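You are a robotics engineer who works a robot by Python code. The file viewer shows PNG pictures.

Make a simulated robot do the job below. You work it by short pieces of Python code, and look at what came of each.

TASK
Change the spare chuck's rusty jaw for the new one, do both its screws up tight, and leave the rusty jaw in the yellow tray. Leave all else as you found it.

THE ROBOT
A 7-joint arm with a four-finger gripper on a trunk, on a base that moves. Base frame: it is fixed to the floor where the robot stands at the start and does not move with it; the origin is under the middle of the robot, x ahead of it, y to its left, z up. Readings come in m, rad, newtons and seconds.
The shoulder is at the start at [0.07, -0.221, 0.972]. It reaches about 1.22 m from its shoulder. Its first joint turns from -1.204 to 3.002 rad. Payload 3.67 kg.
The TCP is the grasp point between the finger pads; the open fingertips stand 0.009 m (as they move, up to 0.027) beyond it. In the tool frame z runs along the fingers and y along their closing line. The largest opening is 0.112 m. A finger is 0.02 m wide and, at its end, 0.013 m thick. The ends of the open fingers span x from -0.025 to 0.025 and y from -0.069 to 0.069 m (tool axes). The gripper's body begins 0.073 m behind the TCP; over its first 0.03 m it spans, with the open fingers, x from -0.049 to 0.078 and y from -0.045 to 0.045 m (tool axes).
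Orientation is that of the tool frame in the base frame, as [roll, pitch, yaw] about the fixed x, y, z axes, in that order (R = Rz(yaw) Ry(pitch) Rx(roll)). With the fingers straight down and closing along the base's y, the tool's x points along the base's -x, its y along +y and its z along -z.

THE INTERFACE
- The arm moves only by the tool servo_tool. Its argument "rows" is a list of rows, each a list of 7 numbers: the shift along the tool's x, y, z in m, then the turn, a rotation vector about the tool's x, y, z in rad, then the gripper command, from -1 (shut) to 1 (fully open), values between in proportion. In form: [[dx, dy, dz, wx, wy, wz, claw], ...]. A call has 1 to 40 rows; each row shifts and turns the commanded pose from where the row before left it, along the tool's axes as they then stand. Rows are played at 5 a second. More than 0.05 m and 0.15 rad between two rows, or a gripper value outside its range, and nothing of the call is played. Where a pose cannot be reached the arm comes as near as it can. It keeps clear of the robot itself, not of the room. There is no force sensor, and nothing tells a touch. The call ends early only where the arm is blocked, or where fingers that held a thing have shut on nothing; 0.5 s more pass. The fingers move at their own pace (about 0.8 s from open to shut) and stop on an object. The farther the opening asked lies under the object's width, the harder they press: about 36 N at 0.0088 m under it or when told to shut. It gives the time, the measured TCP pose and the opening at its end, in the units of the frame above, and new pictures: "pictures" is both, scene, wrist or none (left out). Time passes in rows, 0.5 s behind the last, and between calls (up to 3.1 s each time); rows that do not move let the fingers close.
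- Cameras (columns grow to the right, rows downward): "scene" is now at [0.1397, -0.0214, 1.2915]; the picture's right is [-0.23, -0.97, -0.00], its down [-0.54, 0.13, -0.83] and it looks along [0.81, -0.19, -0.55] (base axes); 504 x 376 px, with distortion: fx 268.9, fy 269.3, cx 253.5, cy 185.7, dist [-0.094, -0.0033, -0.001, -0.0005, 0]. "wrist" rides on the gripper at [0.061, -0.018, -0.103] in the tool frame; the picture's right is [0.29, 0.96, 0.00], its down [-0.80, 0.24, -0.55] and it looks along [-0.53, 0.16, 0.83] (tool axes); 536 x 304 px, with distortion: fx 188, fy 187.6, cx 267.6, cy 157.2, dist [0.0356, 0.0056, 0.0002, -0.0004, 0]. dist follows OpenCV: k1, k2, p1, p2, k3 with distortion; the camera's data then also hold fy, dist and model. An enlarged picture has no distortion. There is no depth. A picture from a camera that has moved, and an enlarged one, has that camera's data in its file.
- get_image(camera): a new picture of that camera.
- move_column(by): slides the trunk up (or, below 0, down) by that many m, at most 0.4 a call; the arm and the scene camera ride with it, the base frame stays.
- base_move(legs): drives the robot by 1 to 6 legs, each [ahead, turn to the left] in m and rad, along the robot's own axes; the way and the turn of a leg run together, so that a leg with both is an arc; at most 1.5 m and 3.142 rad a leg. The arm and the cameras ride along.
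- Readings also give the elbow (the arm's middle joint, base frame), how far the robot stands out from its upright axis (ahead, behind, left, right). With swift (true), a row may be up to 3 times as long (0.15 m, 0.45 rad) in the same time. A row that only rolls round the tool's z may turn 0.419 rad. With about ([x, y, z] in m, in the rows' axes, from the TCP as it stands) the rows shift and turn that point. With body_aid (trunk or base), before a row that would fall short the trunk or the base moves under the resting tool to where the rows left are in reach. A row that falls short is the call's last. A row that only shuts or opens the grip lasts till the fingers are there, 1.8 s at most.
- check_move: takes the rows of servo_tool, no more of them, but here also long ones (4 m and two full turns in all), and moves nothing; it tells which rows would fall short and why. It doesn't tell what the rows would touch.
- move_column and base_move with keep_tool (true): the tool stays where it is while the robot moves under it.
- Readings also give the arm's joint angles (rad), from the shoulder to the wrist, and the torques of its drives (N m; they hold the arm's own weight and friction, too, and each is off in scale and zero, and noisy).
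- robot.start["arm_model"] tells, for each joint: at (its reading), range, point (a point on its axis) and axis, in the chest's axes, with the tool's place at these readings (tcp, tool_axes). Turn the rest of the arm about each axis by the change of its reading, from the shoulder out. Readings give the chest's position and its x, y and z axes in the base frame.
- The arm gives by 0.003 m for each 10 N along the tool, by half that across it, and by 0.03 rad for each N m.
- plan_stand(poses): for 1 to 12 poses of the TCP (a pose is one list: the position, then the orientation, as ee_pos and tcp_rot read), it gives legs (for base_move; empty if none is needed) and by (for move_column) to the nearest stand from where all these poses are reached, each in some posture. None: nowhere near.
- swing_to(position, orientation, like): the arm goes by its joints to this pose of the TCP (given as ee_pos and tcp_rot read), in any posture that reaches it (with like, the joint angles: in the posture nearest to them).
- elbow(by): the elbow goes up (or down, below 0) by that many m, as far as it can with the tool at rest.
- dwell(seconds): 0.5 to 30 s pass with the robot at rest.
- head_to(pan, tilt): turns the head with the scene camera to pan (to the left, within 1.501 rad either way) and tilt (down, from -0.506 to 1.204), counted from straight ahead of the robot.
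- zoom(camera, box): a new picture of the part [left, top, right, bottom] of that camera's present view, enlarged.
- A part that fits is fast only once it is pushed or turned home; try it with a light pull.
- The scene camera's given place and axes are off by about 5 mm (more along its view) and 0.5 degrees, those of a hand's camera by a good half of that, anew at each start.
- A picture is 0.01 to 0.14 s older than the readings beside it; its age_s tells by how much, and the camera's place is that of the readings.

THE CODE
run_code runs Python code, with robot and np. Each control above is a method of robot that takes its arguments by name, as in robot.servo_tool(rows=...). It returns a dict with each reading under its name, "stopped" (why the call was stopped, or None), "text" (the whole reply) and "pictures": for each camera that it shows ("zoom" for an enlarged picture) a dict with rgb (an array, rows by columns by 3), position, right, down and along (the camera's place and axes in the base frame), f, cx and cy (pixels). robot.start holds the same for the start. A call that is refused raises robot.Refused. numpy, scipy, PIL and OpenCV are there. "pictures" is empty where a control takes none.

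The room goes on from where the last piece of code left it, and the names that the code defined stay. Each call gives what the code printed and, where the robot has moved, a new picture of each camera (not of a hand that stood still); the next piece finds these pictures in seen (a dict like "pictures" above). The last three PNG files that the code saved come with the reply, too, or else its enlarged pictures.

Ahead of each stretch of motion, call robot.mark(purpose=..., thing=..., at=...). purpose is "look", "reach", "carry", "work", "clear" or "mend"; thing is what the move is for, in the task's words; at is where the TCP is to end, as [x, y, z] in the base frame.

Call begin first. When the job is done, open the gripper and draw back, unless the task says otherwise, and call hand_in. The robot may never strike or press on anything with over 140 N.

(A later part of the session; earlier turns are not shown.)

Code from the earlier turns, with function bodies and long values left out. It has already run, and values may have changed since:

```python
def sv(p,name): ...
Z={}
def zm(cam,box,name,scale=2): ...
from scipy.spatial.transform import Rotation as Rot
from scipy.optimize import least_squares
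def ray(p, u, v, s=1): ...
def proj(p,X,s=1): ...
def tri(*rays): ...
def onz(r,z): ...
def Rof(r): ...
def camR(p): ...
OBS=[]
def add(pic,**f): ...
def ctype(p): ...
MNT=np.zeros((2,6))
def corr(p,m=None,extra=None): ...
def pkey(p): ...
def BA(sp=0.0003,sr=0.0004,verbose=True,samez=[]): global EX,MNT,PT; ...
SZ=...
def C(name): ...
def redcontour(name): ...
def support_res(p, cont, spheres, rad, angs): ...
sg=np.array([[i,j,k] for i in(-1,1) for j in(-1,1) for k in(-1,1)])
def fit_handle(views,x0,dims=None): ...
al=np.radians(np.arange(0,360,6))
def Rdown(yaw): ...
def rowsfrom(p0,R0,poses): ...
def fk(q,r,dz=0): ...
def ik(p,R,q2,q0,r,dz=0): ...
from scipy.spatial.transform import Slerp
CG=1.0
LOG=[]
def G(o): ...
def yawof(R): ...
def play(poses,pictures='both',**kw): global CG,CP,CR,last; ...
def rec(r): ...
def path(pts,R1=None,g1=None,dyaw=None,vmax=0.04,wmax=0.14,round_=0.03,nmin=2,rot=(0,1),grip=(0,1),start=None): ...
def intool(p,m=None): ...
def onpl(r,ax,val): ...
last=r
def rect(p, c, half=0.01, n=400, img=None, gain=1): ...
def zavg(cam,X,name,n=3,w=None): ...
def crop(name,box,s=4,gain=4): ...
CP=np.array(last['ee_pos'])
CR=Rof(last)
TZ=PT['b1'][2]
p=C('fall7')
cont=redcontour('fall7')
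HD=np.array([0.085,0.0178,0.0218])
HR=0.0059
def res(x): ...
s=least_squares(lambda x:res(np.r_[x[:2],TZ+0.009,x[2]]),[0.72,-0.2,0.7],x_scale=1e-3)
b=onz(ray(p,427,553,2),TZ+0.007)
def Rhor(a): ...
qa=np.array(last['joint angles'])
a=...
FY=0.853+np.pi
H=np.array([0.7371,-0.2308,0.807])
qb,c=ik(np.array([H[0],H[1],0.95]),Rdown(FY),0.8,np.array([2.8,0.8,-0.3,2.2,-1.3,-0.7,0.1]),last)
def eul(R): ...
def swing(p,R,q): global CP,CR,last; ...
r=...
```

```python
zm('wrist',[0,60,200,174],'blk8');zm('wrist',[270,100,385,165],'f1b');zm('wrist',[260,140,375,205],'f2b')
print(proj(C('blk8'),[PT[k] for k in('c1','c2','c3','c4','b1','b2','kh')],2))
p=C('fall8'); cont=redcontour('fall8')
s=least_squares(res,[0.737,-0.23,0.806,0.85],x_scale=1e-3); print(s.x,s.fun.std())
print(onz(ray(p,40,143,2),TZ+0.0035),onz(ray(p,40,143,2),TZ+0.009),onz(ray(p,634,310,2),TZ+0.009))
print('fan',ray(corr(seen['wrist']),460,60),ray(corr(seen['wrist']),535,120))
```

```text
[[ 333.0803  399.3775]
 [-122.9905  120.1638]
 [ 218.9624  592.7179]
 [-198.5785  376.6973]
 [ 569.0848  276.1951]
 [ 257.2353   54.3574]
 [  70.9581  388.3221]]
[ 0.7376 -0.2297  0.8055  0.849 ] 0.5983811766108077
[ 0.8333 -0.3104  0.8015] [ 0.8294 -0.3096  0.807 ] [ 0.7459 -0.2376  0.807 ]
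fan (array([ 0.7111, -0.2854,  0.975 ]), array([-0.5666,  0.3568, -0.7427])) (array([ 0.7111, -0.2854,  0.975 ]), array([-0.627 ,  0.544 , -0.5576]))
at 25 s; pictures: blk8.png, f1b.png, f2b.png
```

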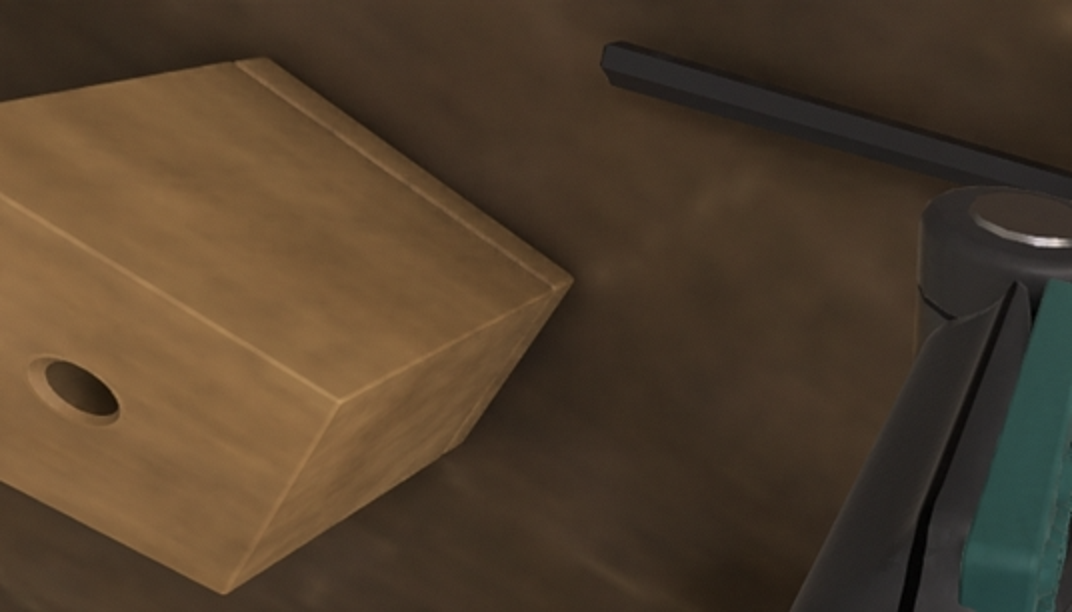

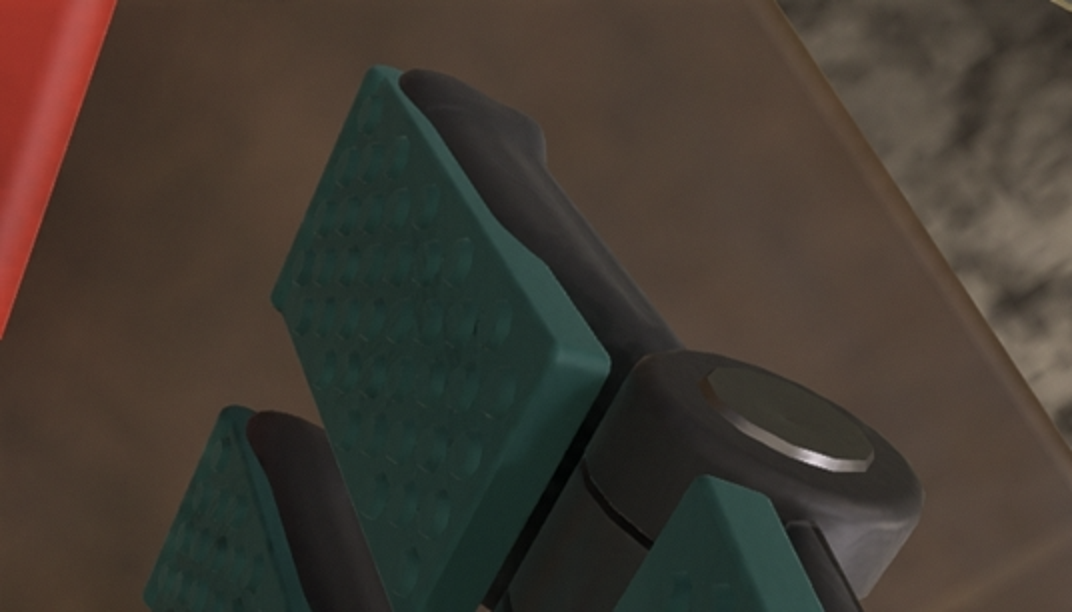

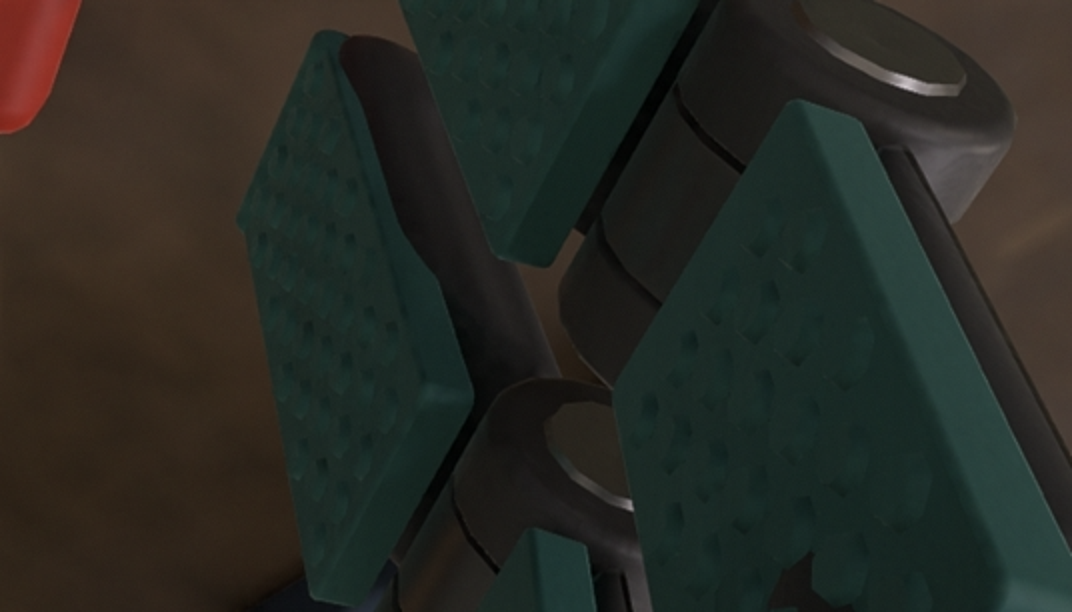

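```python
L=[l for l in LOG if l['w'] is not None]
T=np.array([l['R'].T@(l['w'][0]-l['p']) for l in L]+[[0.0624,-0.0185,-0.1036],[0.0631,-0.0197,-0.1007]]); print(T,T.mean(0))
Q=np.array([Rot.from_matrix(l['R'].T@l['w'][1]).as_rotvec() for l in L]+[[-0.5033,-0.3777,1.2397],[-0.5043,-0.3754,1.2386]]); print(Q,Q.mean(0))
TC0=T.mean(0);RC0=Rot.from_rotvec(Q.mean(0)).as_matrix()
PAD=[('f1',374,66,.025,1,0),('f1',271,301,.005,1,0),('f1',556,352,.025,1,1),('f2',500,256,.005,1,1),('f2',320,30,-.005,1,0),('f2',236,220,-.025,1,0),('f2',429,396,-.005,1,1),('f2',312,597,-.025,1,1),
 ('f3',679,52,.025,-1,0),('f3',557,236,.025,-1,1),('f3',508,533,.005,-1,1),('f3',605,387,-.005,-1,0),('keyw3',715,112,.005,1,2),('keyw3',650,213,-.005,1,2),('keyw3',532,408,-.025,1,2)]
def padres(m,x):
    o=[]
    for n,u,v,X,sd,w in PAD:
        X=np.sign(X)*(0.015+np.sign(abs(X)-0.015)*(0.01-x[4]))
        P=[X,sd*(0.0232+x[2])+(w==1)*sd*x[3],x[w]] if w<2 else [X,0.0559+x[2],0.009-x[4]]
        o.append(proj(intool(Z[n],m),P,2)[0]-[u,v])
    return np.r_[np.ravel(o)/2,x[2]/0.0005,x[3]/0.0005,(x[4]-0.0002)/0.0002]
def rs(x):
    m=MNT.copy();m[1]=x[:6]; return np.r_[padres(m,x[6:]),(x[3:6]-MNT[1,3:])/0.003]
s=least_squares(rs,np.r_[MNT[1],0.026,-0.02,0,0,0],x_scale=1e-3); print(s.x*1000,np.round(s.fun,1)); m=MNT.copy();m[1]=s.x[:6];print(intool(Z['f1'],m)['position'])
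add('blk8',c1=(337,403),c3=(226,595),b1=(574,279),b2=(268,57),kh=(76,389))
add('sc8',hL=(130,180),hR=(227,152),s1=(102,232),s2=(301,171),s3=(251,105),s4=(56,160))
BA(sp=0.0006,sr=0.0015,samez=SZ,verbose=False); print(MNT*1000, intool(Z['f1'])['position']); print(PT['b1'],PT['kh'])
```

```text
[[ 0.0622 -0.019  -0.1025]
 [ 0.0608 -0.0197 -0.1024]
 [ 0.0612 -0.0206 -0.1029]
 [ 0.0621 -0.0184 -0.1034]
 [ 0.0624 -0.0185 -0.1036]
 [ 0.0631 -0.0197 -0.1007]] [ 0.062  -0.0193 -0.1026]
[[-0.5043 -0.3763  1.2378]
 [-0.5041 -0.3736  1.2402]
 [-0.5053 -0.3738  1.2414]
 [-0.5027 -0.3754  1.2409]
 [-0.5033 -0.3777  1.2397]
 [-0.5043 -0.3754  1.2386]] [-0.504  -0.3754  1.2398]
[  1.2278   3.8493   3.4468   3.9801   1.8109   0.038   26.2014 -18.1155   0.4444   1.6351   0.1889] [-0.3  0.   1.  -1.3  1.3 -1.  -1.5  1.8 -0.7  0.9  1.2 -1.1 -0.8 -3.5  0.6  2.  -0.3  0.3  2.  -0.2 -2.1  0.6 -0.3  1.2  0.4 -0.2 -1.1  3.4  0.4 -2.9  0.9
  3.3 -0.1 -0.1 -0.4 -0.5]
[ 0.0574 -0.0167 -0.1018]
[[-0.0102 -0.492   6.0164  9.4376 -3.5366 -5.1683]
 [ 1.1635  2.1616  6.1455  5.3249  2.1437  1.1524]] [ 0.0573 -0.0167 -0.0987]
[ 0.869  -0.2874  0.7977] [ 0.8999 -0.3035  0.8466]
at 25 s; pictures: none, as the robot has not moved
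```

```python
from scipy.sparse import lil_matrix
CAMT=np.array([0.0574,-0.0167,-0.1017])
def BA(sp=0.0006,sr=0.0015,verbose=True,samez=None,show=[]):
    global MNT,PT,EX
    from collections import Counter
    samez=SZ
    cnt=Counter(o[1] for o in OBS); ob=[o for o in OBS if cnt[o[1]]>1]
    fs=sorted({o[1] for o in ob}); pics=sorted({o[0] for o in ob}); keys=sorted({pkey(Z[p]) for p in pics}); ki={p:keys.index(pkey(Z[p])) for p in pics}
    X0=[PT[f] if f in PT else tri(*[ray(corr(Z[o[0]]),o[2],o[3],2) for o in ob if o[1]==f])[0] for f in fs]
    by={p:([fs.index(o[1]) for o in ob if o[0]==p],np.array([o[2:] for o in ob if o[0]==p],float)) for p in pics}
    nk=len(keys); gs=[[fs.index(a) for a in g if a in fs] for g in samez]
    def res(x):
        m=x[:12].reshape(2,6); ex=x[12:12+6*nk].reshape(-1,6); X=x[12+6*nk:].reshape(-1,3); out=[]
        for p in pics:
            q=corr(Z[p],m,ex[ki[p]]); out.append(((proj(q,X[by[p][0]],2)-by[p][1])/1.0).ravel())
        out.append((m/np.array([[.004,.004,.008,.007,.007,.007],[.003,.003,.005,.005,.005,.005]])).ravel())
        out.append((ex/np.array([sp]*3+[sr]*3)).ravel())
        out.append((TC0+RC0@m[1,:3]-CAMT)/0.0005)
        for g in gs:
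            if g: z=X[g,2]; out.append((z-z.mean())/0.0002)
        return np.concatenate(out)
    s=least_squares(res,np.concatenate([MNT.ravel(),np.ravel([EX.get(k,np.zeros(6)) for k in keys]),np.ravel(X0)]),x_scale=1e-3,loss='soft_l1',f_scale=2,max_nfev=25)
    x=s.x; MNT=x[:12].reshape(2,6); EX=dict(zip(keys,x[12:12+6*nk].reshape(-1,6))); PT=dict(zip(fs,x[12+6*nk:].reshape(-1,3)))
    print('cost',s.cost,'n',len(ob)*2); print(MNT*1000,TC0+RC0@MNT[1,:3])
    i=0
    for p in pics:
        n=len(by[p][0])*2; rr=s.fun[i:i+n]; i+=n
        if verbose is True or (verbose and p in verbose): print(p,'rms %.2f max %.1f'%(rr.std(),abs(rr).max()),fs[by[p][0][abs(rr).argmax()//2]],np.round(EX[pkey(Z[p])]*1000,2))
    for f in show: print(f,PT[f])
BA(verbose=['blk8','sc8','fall7','keyw4'],show=['b1','kh','hL','hR','so','si'])
p=C('fall8'); cont=redcontour('fall8')
def resH(x):
    R=Rot.from_euler('xyz',[np.pi/2,0,x[3]]).as_matrix(); return support_res(p,cont,x[:3]+(sg*(HD/2-HR))@R.T,HR,al)/0.0002
s=least_squares(resH,[0.737,-0.23,0.806,0.85],x_scale=1e-3); print(s.x,s.fun.std())
p=intool(Z['fall8']); s=least_squares(resH,[0,0,0.066,0],x_scale=1e-3); print('in tool',s.x,s.fun.std(), CP+CR@s.x[:3])
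```

```text
cost 108.2438060115337 n 334
[[-0.1399 -2.7488  4.2854  9.5091 -3.4425 -5.1519]
 [ 1.2027  3.8203  3.6637  5.5245  2.1379  1.1181]] [ 0.0573 -0.0167 -0.1016]
blk8 rms 0.73 max 1.4 b2 [ 0.1  -0.12 -0.28 -1.15 -0.72  0.23]
fall7 rms 0.48 max 1.0 hL [ 0.26  0.01 -0.37  0.28 -0.61  0.32]
keyw4 rms 0.46 max 0.9 c2 [-0.35 -0.97  0.11 -1.28  0.61 -0.45]
sc8 rms 0.69 max 1.7 s1 [ 0.02 -0.04 -0.03 -0.24  0.2   0.06]
b1 [ 0.869  -0.2874  0.8006]
kh [ 0.8999 -0.3035  0.8495]
hL [ 0.869  -0.1429  0.8214]
hR [ 0.8828 -0.1848  0.8213]
so [ 0.6705 -0.0098  0.9238]
si [ 0.6953 -0.0018  0.9237]
[ 0.7377 -0.2301  0.808   0.849 ] 0.5982513767097479
in tool [-0.0026 -0.0007  0.0676  0.0043] 0.6008651917863665 [ 0.7393 -0.2293  0.8074]
at 25 s; pictures: none, as the robot has not moved
```

```python
H=np.array([0.7389,-0.2295,0.809]); FY=0.849+np.pi
robot.mark(purpose='mend',thing='fallen hex key',at=[H[0],H[1],0.829])
r=play(path([[H[0],H[1],0.843]],Rdown(FY),g1=G(0.038),vmax=0.015))
zm('wrist',[170,55,370,185],'fall9')
p=intool(Z['fall9']);cont=redcontour('fall9'); s=least_squares(resH,[0,0,0.036,0],x_scale=1e-3); print('in tool',s.x,s.fun.std(), CP+CR@s.x[:3])
```

```text
t 26.4 cmd [ 0.7389 -0.2295  0.843 ] yaw -2.293 read-cmd mm [ 0.1 -0.7  0.2] mrad [-1.9  0.9  2.6] gap 0.0393
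  q [2.595, 0.71, -0.333, 2.21, -1.25, -0.387, 0.119] tau [27.25, -25.82, 4.79, -3.26, -0.27, 0.41, -0.24] chest z 1.1928
  cam in cmd frame [  61.96  -18.3  -102.3 ] [-0.5045 -0.3729  1.2378]
{"joints allow a turn about the tool's z of": [5.236, -3.142]}
in tool [0.0007 0.0011 0.0352 0.0017] 0.4834931477526051 [ 0.7376 -0.2293  0.8078]
at 26 s; pictures: scene, wrist, fall9.png
```

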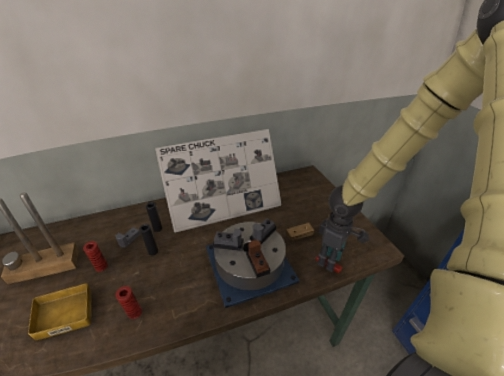

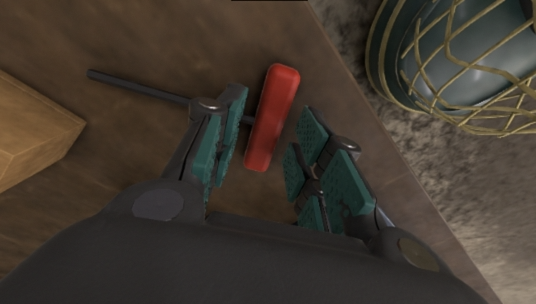

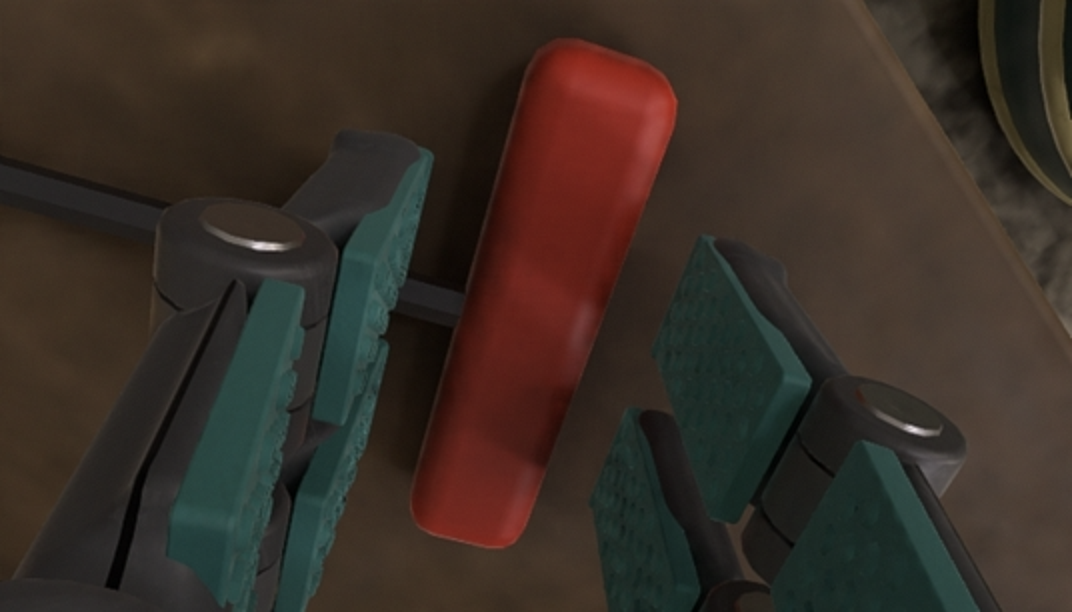

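```python
P=np.array([0.7381,-0.2297,0.8285])
r=play(path([P],vmax=0.006)+[(P,CR,CG),(P,CR,-1)],pictures=None)
if not r['stopped'] and r['finger_gap']>0.015:
    robot.mark(purpose='mend',thing='hex key back into its block',at=[0.888,-0.318,0.93])
    r=play(path([P+[0,0,0.04]],vmax=0.012))
zm('wrist',[50,50,370,230],'held10'); zavg('scene',CP+[0.04,-0.04,-0.02],'sc10',n=1)
```

```text
t 28.0 cmd [ 0.7381 -0.2297  0.8285] yaw -2.293 read-cmd mm [ 0.7 -0.8 -1.1] mrad [1.1 1.2 2.6] gap 0.0219
  q [2.553, 0.702, -0.33, 2.201, -1.269, -0.351, 0.141] tau [27.82, -24.1, 3.93, -3.28, -0.29, 0.45, -0.17] chest z 1.1928
{"joints allow a turn about the tool's z of": [5.236, -3.142]}
t 29.7 cmd [ 0.7381 -0.2297  0.8685] yaw -2.293 read-cmd mm [ 0.9 -1.2  0.8] mrad [1.1 1.2 2.6] gap 0.0219
  q [2.674, 0.721, -0.346, 2.222, -1.203, -0.445, 0.066] tau [25.25, -26.56, 5.61, -3.9, -0.31, 0.46, -0.05] chest z 1.1917
  cam in cmd frame [  61.57  -18.89 -104.8 ] [-0.5044 -0.3747  1.2376]
{"joints allow a turn about the tool's z of": [5.236, -3.142]}
at 30 s; pictures: scene, wrist, held10.png, sc10.png
```

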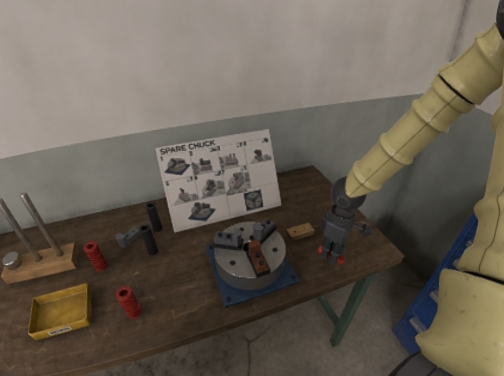

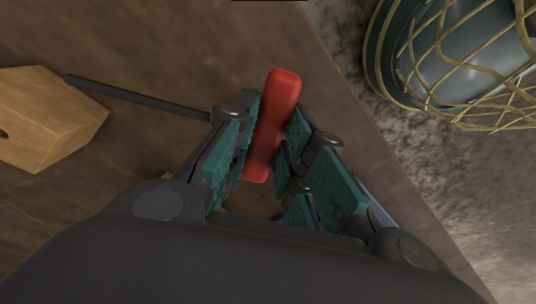

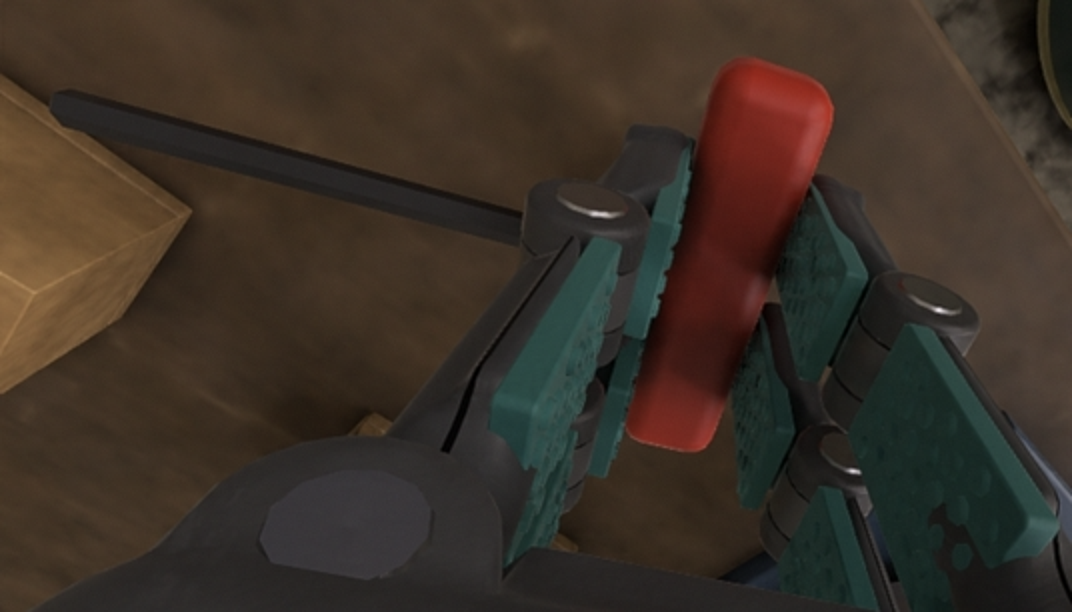

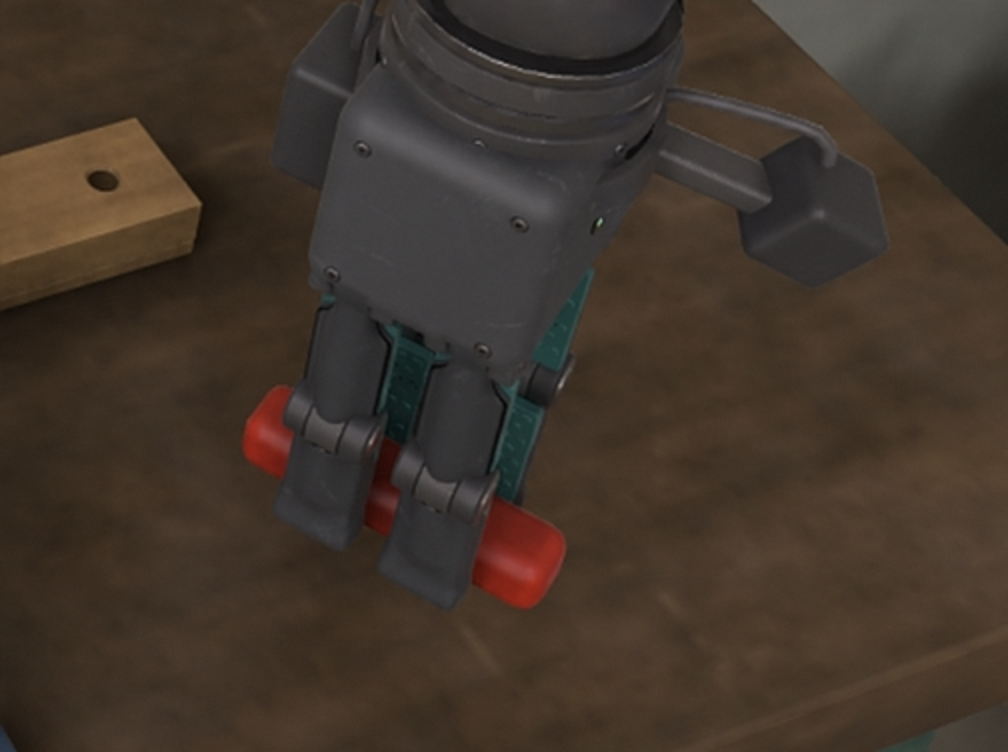

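```python
p=intool(Z['held10']); print(onpl(ray(p,53,108,2),0,0.0),onpl(ray(p,53,108,2),1,-0.122),onpl(ray(p,520,229,2),0,0.0))
a=0.9; RF=Rhor(a)@np.diag([-1.,-1,1]); TIP=np.array([0,-0.122,0.020])
Pt=PT['kh']+[0,0,0.02]-RF@TIP; print(Pt)
n=22; ps=[]
dy=(a+np.pi/2)-FY
for i in range(1,n+1):
    t=i/n; u=t*t*(3-2*t); w=np.clip((t-0.05)/0.95,0,1); w=w*w*(3-2*w)*0.7+0.3*w
    P=CP+(Pt-CP)*np.array([u,u,0]); P[2]=CP[2]+(Pt[2]-CP[2])*(1-(1-t)**2.5)+0.02*np.sin(np.pi*t)**2
    ps.append((P,Rot.from_rotvec([0,0,dy*w]).as_matrix()@CR@Rot.from_rotvec([-np.pi/2*w,0,0]).as_matrix(),-1))
print(np.abs(ps[-1][1]-RF).max()); print(np.array([P+R@TIP for P,R,_ in ps])[::2]); rw=np.array(rowsfrom(CP,CR,ps)); print(np.linalg.norm(rw[:,3:6],axis=1).max())
c=robot.check_move(rows=rw.tolist())['text']; print(c)
if c.startswith('every') and np.abs(ps[-1][1]-RF).max()<1e-3:
    r=play(ps); zavg('wrist',PT['kh']+[0,0,0.015],'w11',n=1,w=180); zavg('scene',PT['kh']+[0,0,0.065],'sc11',n=1,w=100)
```

```text
[-0.     -0.1211  0.0182] [-0.0005 -0.122   0.0193] [ 0.     -0.0401  0.0205]
[ 0.8875 -0.3191  0.9915]
2.220446049250313e-16
[[ 0.8306 -0.3108  0.8624]
 [ 0.8306 -0.3196  0.8814]
 [ 0.8295 -0.3327  0.893 ]
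 [ 0.8269 -0.3451  0.8982]
 [ 0.824  -0.3521  0.8979]
 [ 0.8239 -0.3512  0.8936]
 [ 0.83   -0.3431  0.8869]
 [ 0.8435 -0.3312  0.88  ]
 [ 0.8625 -0.3197  0.8742]
 [ 0.8821 -0.3111  0.8706]
 [ 0.8964 -0.3055  0.8694]]
0.14106451651577648
every row is in reach
t 35.3 cmd [ 0.8875 -0.3191  0.9915] yaw 2.471 read-cmd mm [-0.4  1.2 -0.5] mrad [-0.6  4.3 -2.8] gap 0.0219
  q [2.873, 1.038, -0.792, 1.915, 1.415, -1.187, -1.312] tau [17.48, -41.7, 8.16, -4.72, 0.27, -1.63, -0.11] chest z 1.1928
  cam in cmd frame [  62.3   -18.04 -103.91] [-0.5012 -0.3794  1.242 ]
{"joints allow a turn about the tool's z of": [4.189, -1.571]}
at 35 s; pictures: scene, wrist, w11.png, sc11.png
```

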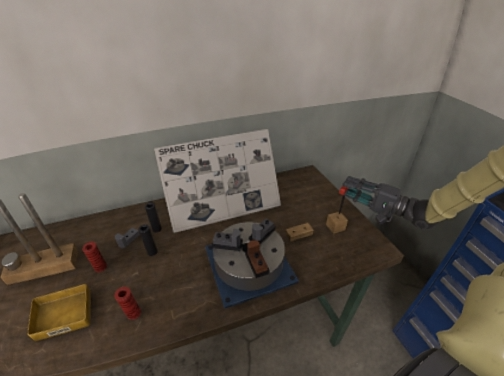

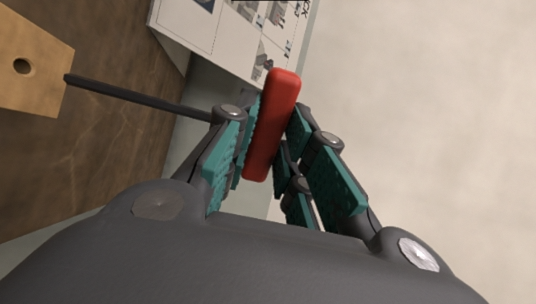

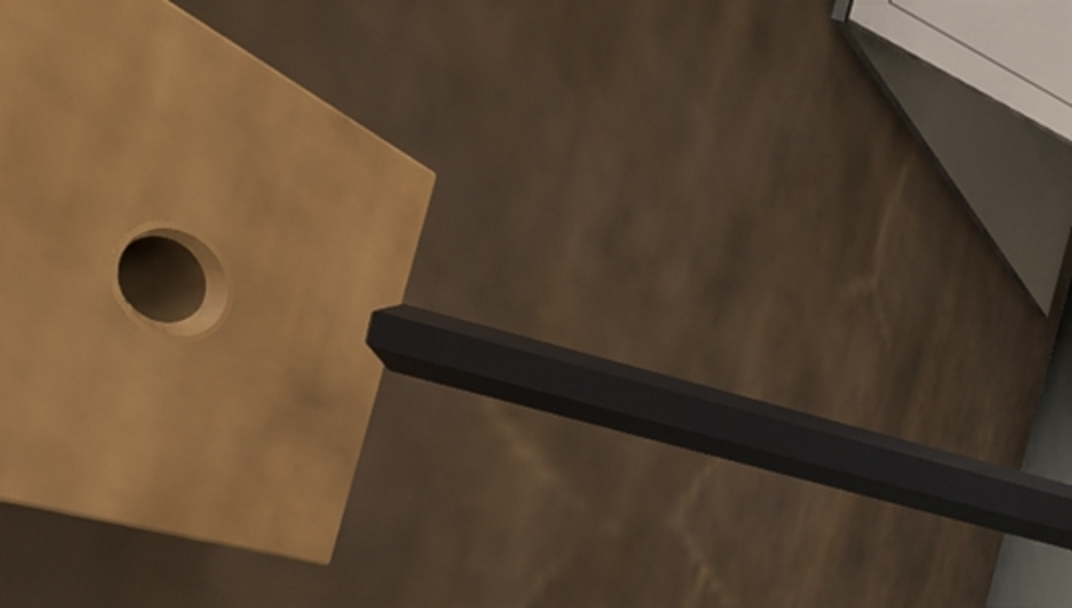

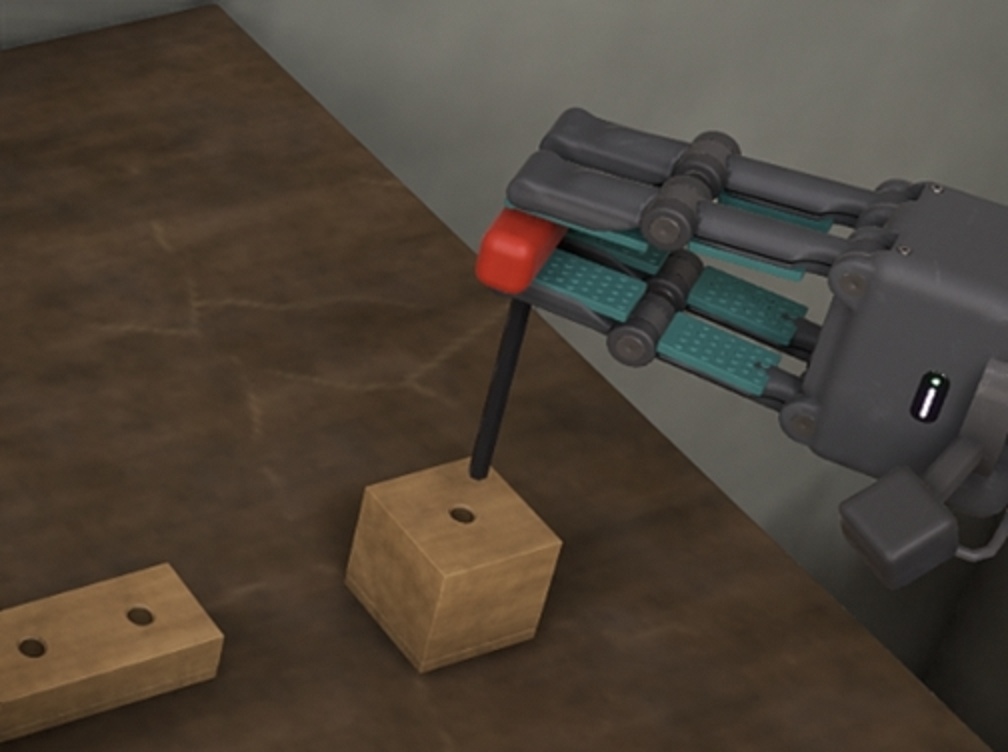

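```python
add('w11',kh=(172,281),c3=(436,175),c4=(329,565),tip11=(398,337))
add('sc11',kh=(462,515),c1=(443,573),c2=(562,543),c3=(366,488),b1=(420,672),b2=(534,637),hL=(32,647),hR=(141,616),s2=(224,636),s3=(167,563),tip11=(479,472))
BA(verbose=['w11','sc11'],show=['b1','kh','tip11','so','si'])
# shaft direction from the two image lines
def plane(p,a,b):
    o,d1=ray(p,*a,2);_,d2=ray(p,*b,2);n=np.cross(d1,d2);return o,n/np.linalg.norm(n)
n1=plane(C('w11'),(398,337),(1068,516))[1]; n2=plane(C('sc11'),(479,472),(520,305))[1]; d=np.cross(n1,n2);print(d/d[2])
print('tip in cmd tool',CR.T@(PT['tip11']-CP))
```

```text
cost 120.31326732645967 n 364
[[-0.2763 -3.0077  4.2478  9.5884 -3.126  -4.4843]
 [ 1.3756  3.9812  3.553   5.7735  1.3764  1.9753]] [ 0.0573 -0.0165 -0.1018]
sc11 rms 0.98 max 3.0 c1 [-0.1  -0.15 -0.05  0.02  0.09 -0.82]
w11 rms 0.46 max 1.1 c3 [-0.5  -0.09  0.1  -0.02  0.63  0.44]
b1 [ 0.8691 -0.2874  0.8007]
kh [ 0.9001 -0.3035  0.8496]
tip11 [ 0.8975 -0.3042  0.872 ]
so [ 0.6708 -0.0097  0.9239]
si [ 0.6957 -0.0017  0.9238]
[0.0104 0.0072 1.    ]
tip in cmd tool [ 0.0014 -0.1195  0.0179]
at 35 s; pictures: none, as the robot has not moved
```

```python
TIP=CR.T@(PT['tip11']-CP)
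RF2=Rot.from_rotvec([0.006,-0.008,0]).as_matrix()@CR
r=play(path([PT['kh']+[0,0,0.003]-RF2@TIP],RF2,vmax=0.008))
zavg('wrist',PT['kh']+[0,0,0.005],'w12',n=1,w=150); zavg('scene',PT['kh']+[0,0,0.005],'sc12',n=1,w=50)
```

```text
t 37.1 cmd [ 0.8891 -0.3191  0.972 ] yaw 2.471 read-cmd mm [-1.3  0.7  1.8] mrad [ 2.3  2.7 -0.8] gap 0.0219
  q [2.716, 1.007, -0.733, 1.894, 1.478, -1.292, -1.346] tau [19.67, -39.93, 5.72, -4.7, 0.12, -1.49, -0.17] chest z 1.1936
  cam in cmd frame [  60.76  -16.14 -103.37] [-0.5045 -0.3767  1.2427]
{"joints allow a turn about the tool's z of": [4.189, -1.571]}
at 37 s; pictures: scene, wrist, w12.png, sc12.png
```

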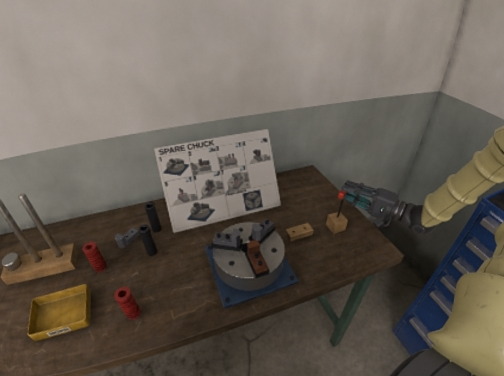

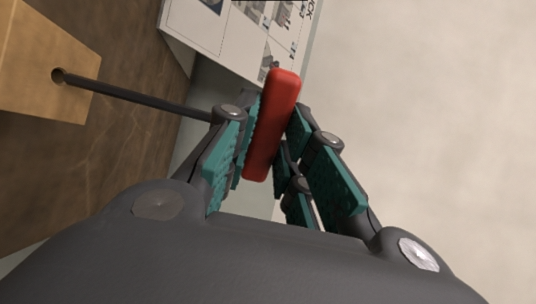

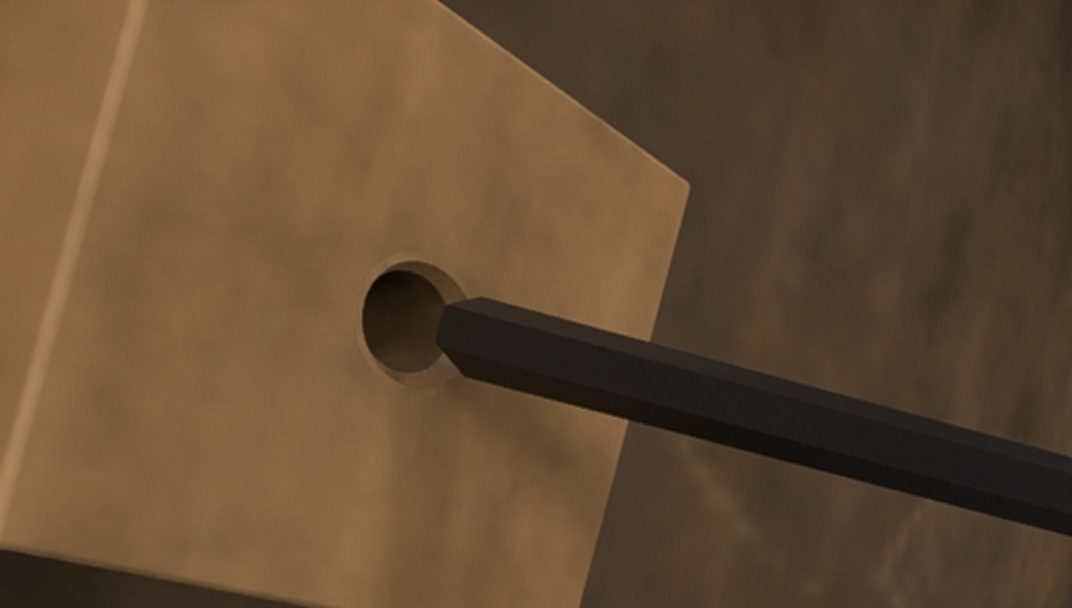

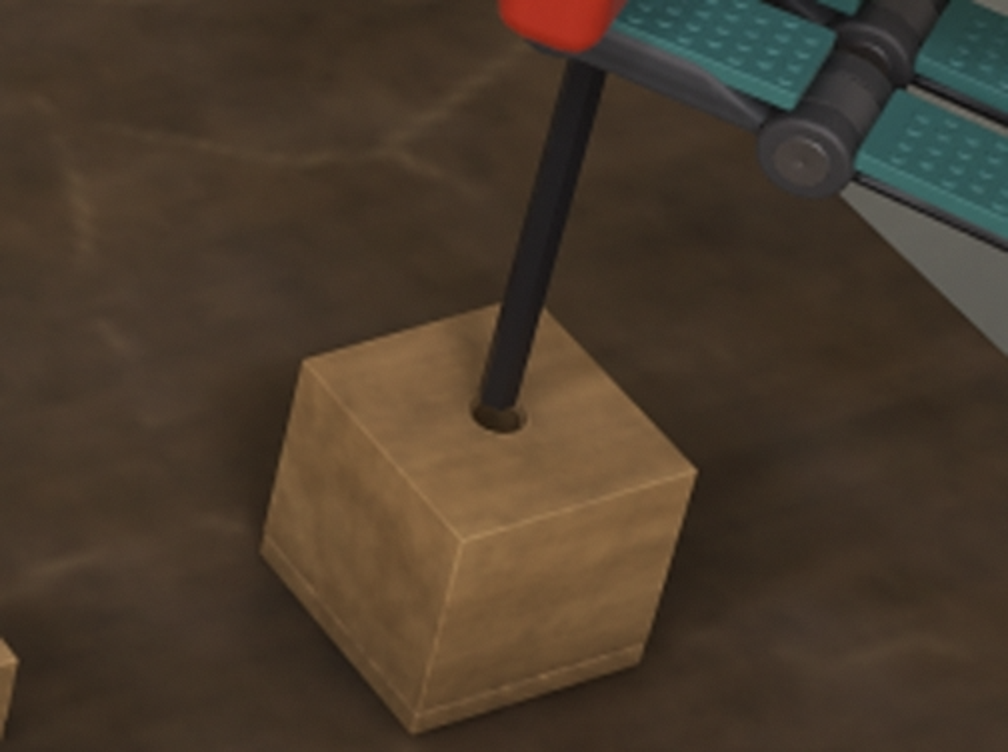

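```python
a=tri(ray(C('w12'),474,337,2),ray(C('sc12'),498,397,2))[0]; b=tri(ray(C('w12'),416,324,2),ray(C('sc12'),498,416,2))[0]; print(a-b)
P=CP-np.r_[(a-b)[:2]*0.7,0]
r=play(path([P-[0,0,0.003],P-[0,0,0.009]],vmax=0.004,round_=0.001)+[(P-[0,0,z],CR,-1) for z in (0.014,0.021,0.029,0.037,0.043,0.0455)])
zavg('scene',PT['kh']+[0,0,0.04],'sc13',n=1,w=84)
```

```text
[0.0007 0.0005 0.0039]
t 39.4 cmd [ 0.8886 -0.3195  0.9265] yaw 2.471 read-cmd mm [ 0.2  0.1 -0.4] mrad [ 5.3  1.6 -0.8] gap 0.0219
  q [2.58, 1.058, -0.651, 1.845, 1.485, -1.325, -1.386] tau [21.49, -37.17, 4.16, -4.11, 0.21, -1.38, -0.13] chest z 1.1928
  cam in cmd frame [  61.3   -18.93 -104.39] [-0.5059 -0.3757  1.2433]
{"joints allow a turn about the tool's z of": [4.363, -1.571]}
at 39 s; pictures: scene, wrist, sc13.png
```

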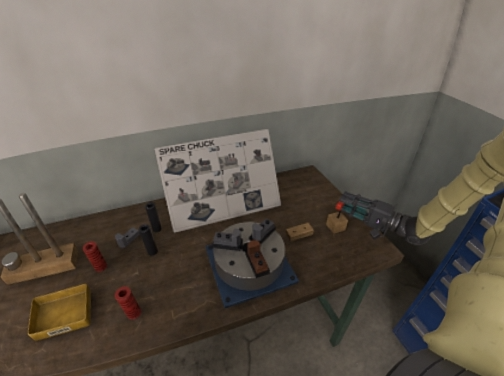

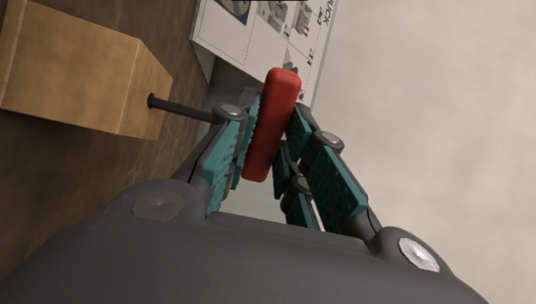

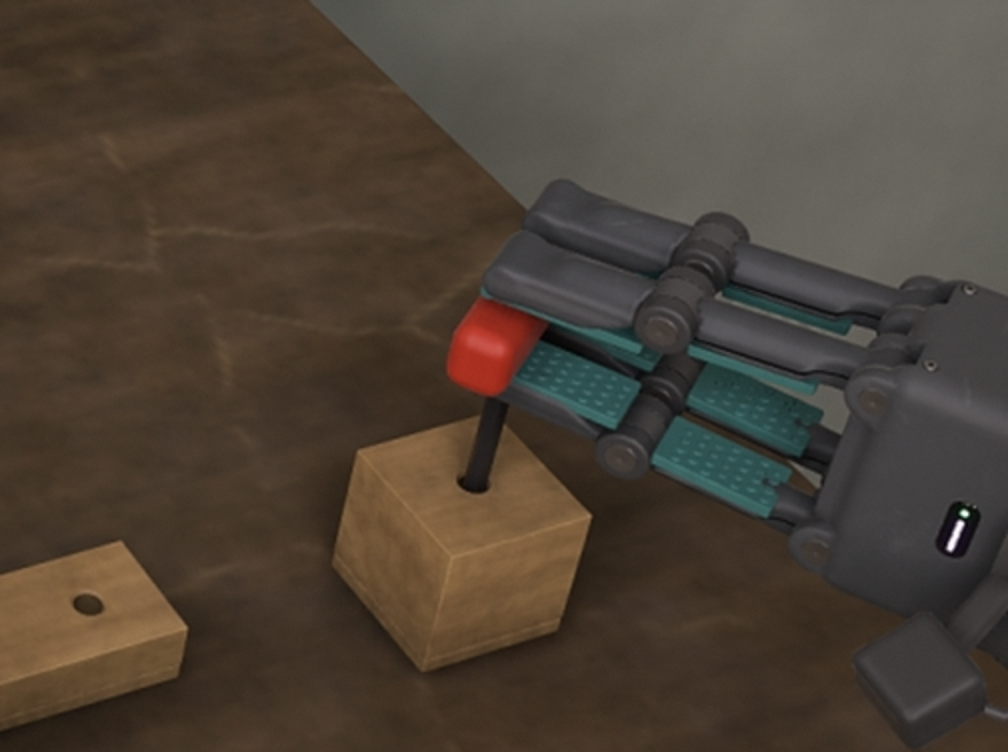

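```python
Hc=np.r_[PT['kh'][:2],0.926]; zt=CR[:,2].copy()
ps=[(CP,CR,G(0.042))]+[(CP-zt*d,CR,G(0.042)) for d in (0.005,0.016,0.032)]
R1=Rdown(0.9); sl=Slerp([0,1],Rot.from_matrix([CR,R1])); P0=ps[-1][0]; n=18
for i in range(1,n+1):
    t=i/n; w=0.55*t+0.45*t*t*(3-2*t); R=sl(w).as_matrix(); d=0.05+0.005*t+0.035*np.sin(np.pi*t**0.7)
    ps.append((Hc-R[:,2]*d+(P0-(Hc-zt*0.05))*(1-t),R,G(0.042+0.07*min(1,t*1.3))))
rw=np.array(rowsfrom(CP,CR,ps)); print(np.linalg.norm(rw[:,3:6],axis=1).max(),np.linalg.norm(rw[:,:3],axis=1).max())
# least distance of the handle from the plane of the fingertips
hp=Hc+(sg*HD/2)@Rot.from_euler('z',2.471).as_matrix().T
print([round(((hp-P)@R[:,2]).min(),3) for P,R,_ in ps[3:]])
c=robot.check_move(rows=rw.tolist())['text']; print(c)
if c.startswith('every'):
    robot.mark(purpose='mend',thing='hex key, new grip from above',at=[0.9,-0.3035,0.933])
    r=play(ps); zm('wrist',[170,50,370,164],'w14'); zavg('scene',PT['kh']+[0,0,0.06],'sc14',n=1,w=84)
```

```text
0.14269116233600893 0.016000000000000025
[np.float64(0.043), np.float64(0.055), np.float64(0.06), np.float64(0.063), np.float64(0.064), np.float64(0.064), np.float64(0.063), np.float64(0.062), np.float64(0.06), np.float64(0.058), np.float64(0.057), np.float64(0.055), np.float64(0.053), np.float64(0.052), np.float64(0.051), np.float64(0.049), np.float64(0.048), np.float64(0.046), np.float64(0.044)]
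every row is in reach
t 45.3 cmd [ 0.9001 -0.3035  0.981 ] yaw 0.900 read-cmd mm [-0.2 -0.4  0.1] mrad [ 2.7 -1.4  2. ] gap 0.1118
  q [2.192, 0.007, -0.948, 1.82, 0.979, -0.922, 1.264] tau [43.05, -9.82, -14.69, -8.76, -0.01, 0.4, -0.09] chest z 1.1931
  cam in cmd frame [  59.52  -19.08 -103.4 ] [-0.4999 -0.3706  1.239 ]
{"joints allow a turn about the tool's z of": [1.92, -5.934]}
at 45 s; pictures: scene, wrist, w14.png, sc14.png
```

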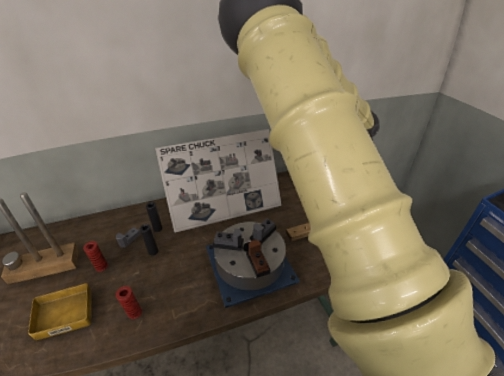

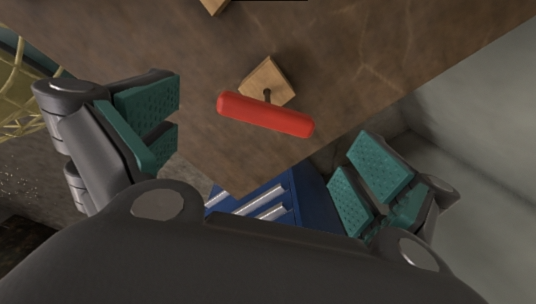

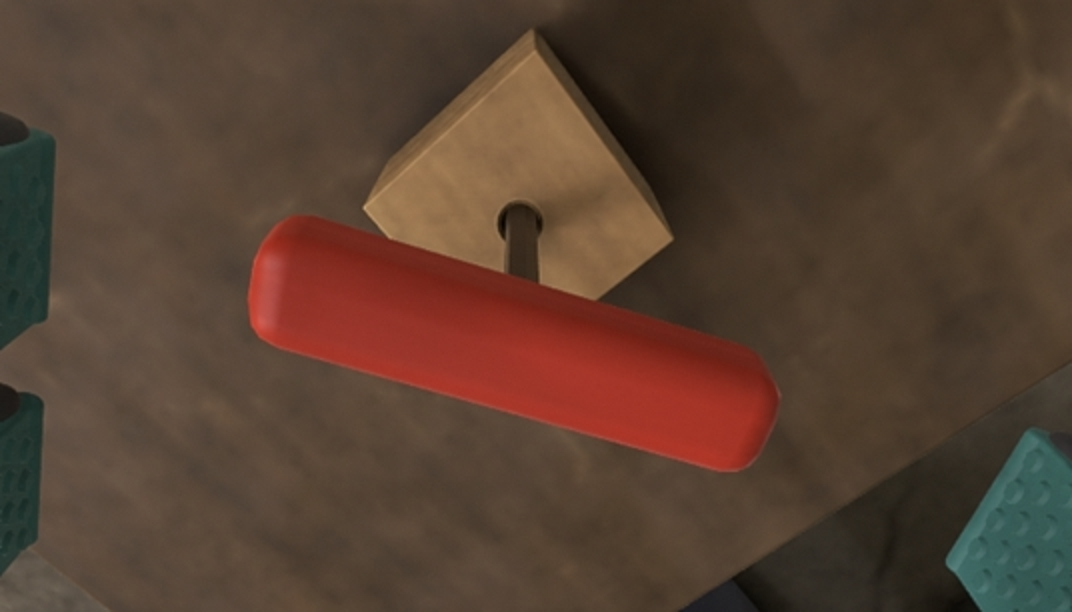

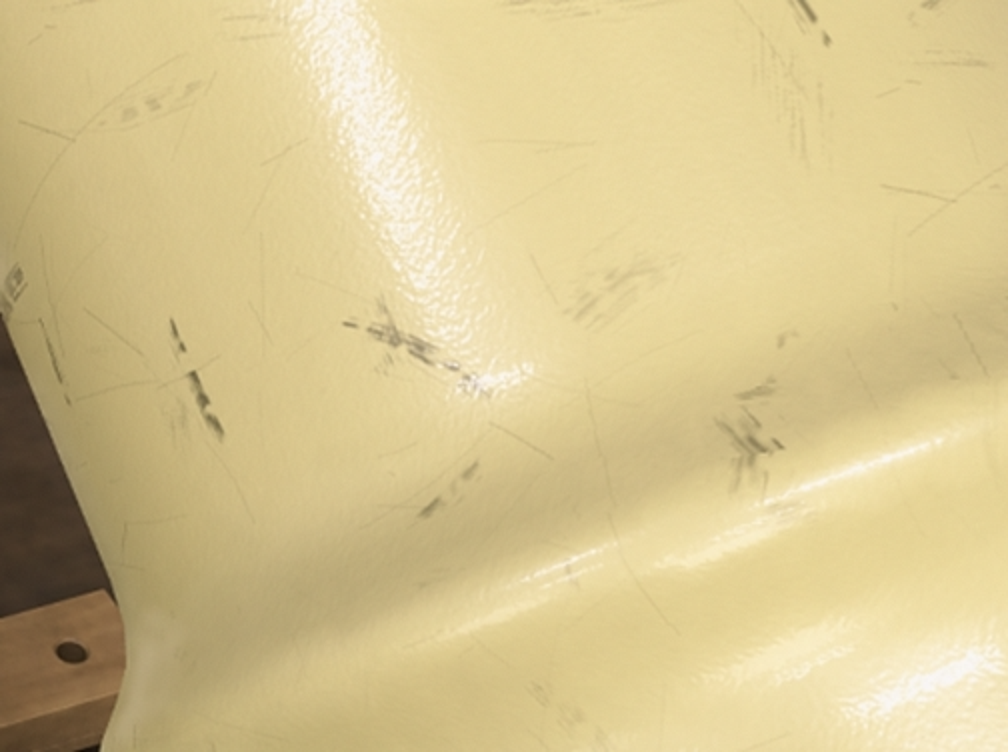

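```python
add('w14',kh=(520,222),c3=(533,49),c1=(363,208),c4=(673,238))
def fitH(name,x0):
    p=intool(Z[name]);cont=redcontour(name)
    def rs(x):
        R=Rot.from_euler('xyz',[0,x[4],x[3]]).as_matrix(); return support_res(p,cont,x[:3]+(sg*(HD/2-HR))@R.T,HR,al)/0.0002
    s=least_squares(rs,x0,x_scale=1e-3); return s.x,s.fun.std()
x,e=fitH('w14',[0,0,0.055,np.pi/2,0]); print(x,e,CP+CR@x[:3],x[3]-np.pi/2)
p=intool(Z['w14']); print(onz(ray(p,520,222,2),0.981-0.8496))
```

```text
[0.0002 0.0003 0.0563 1.5722 0.0047] 0.33066547885882236 [ 0.9004 -0.3035  0.9247] 0.0014310476857710697
[0.0008 0.0001 0.1314]
at 45 s; pictures: none, as the robot has not moved
```

```python
P=np.array([0.9004,-0.3035,0.9295])
r=play(path([P],g1=G(0.1),vmax=0.018)+[(P,CR,G(0.092)),(P,CR,-1)],pictures='wrist')
zm('wrist',[170,70,380,200],'w15')
if not r['stopped'] and r['finger_gap']>0.075:
    robot.mark(purpose='carry',thing='hex key to the outer screw',at=[0.6708,-0.0097,1.05])
    r=play(path([P+[0,0,0.065]],vmax=0.018))
    zm('wrist',[170,70,380,200],'w16');zm('wrist',[225,70,315,121],'w16b')
```

```text
t 48.1 cmd [ 0.9004 -0.3035  0.9295] yaw 0.900 read-cmd mm [1.  0.2 0. ] mrad [-1.4  3.1 -0. ] gap 0.0847
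  q [2.129, 0.035, -0.908, 1.813, 1.035, -0.866, 1.234] tau [43.29, -9.66, -14.57, -8.1, -0.16, 0.22, -0.12] chest z 1.1935
  cam in cmd frame [  60.35  -17.25 -104.1 ] [-0.5051 -0.3791  1.2365]
{"joints allow a turn about the tool's z of": [1.92, -5.934]}
t 49.6 cmd [ 0.9004 -0.3035  0.9945] yaw 0.900 read-cmd mm [ 0.7 -0.1  0.8] mrad [-1.4  3.1 -0. ] gap 0.0847
  q [2.201, -0.003, -0.963, 1.815, 0.96, -0.942, 1.281] tau [42.38, -9.08, -14.07, -9.18, -0.24, 0.23, -0.13] chest z 1.1935
  cam in cmd frame [  60.34  -17.75 -104.1 ] [-0.505  -0.3779  1.2363]
{"joints allow a turn about the tool's z of": [1.92, -5.934]}
at 50 s; pictures: scene, wrist, w15.png, w16.png, w16b.png
```

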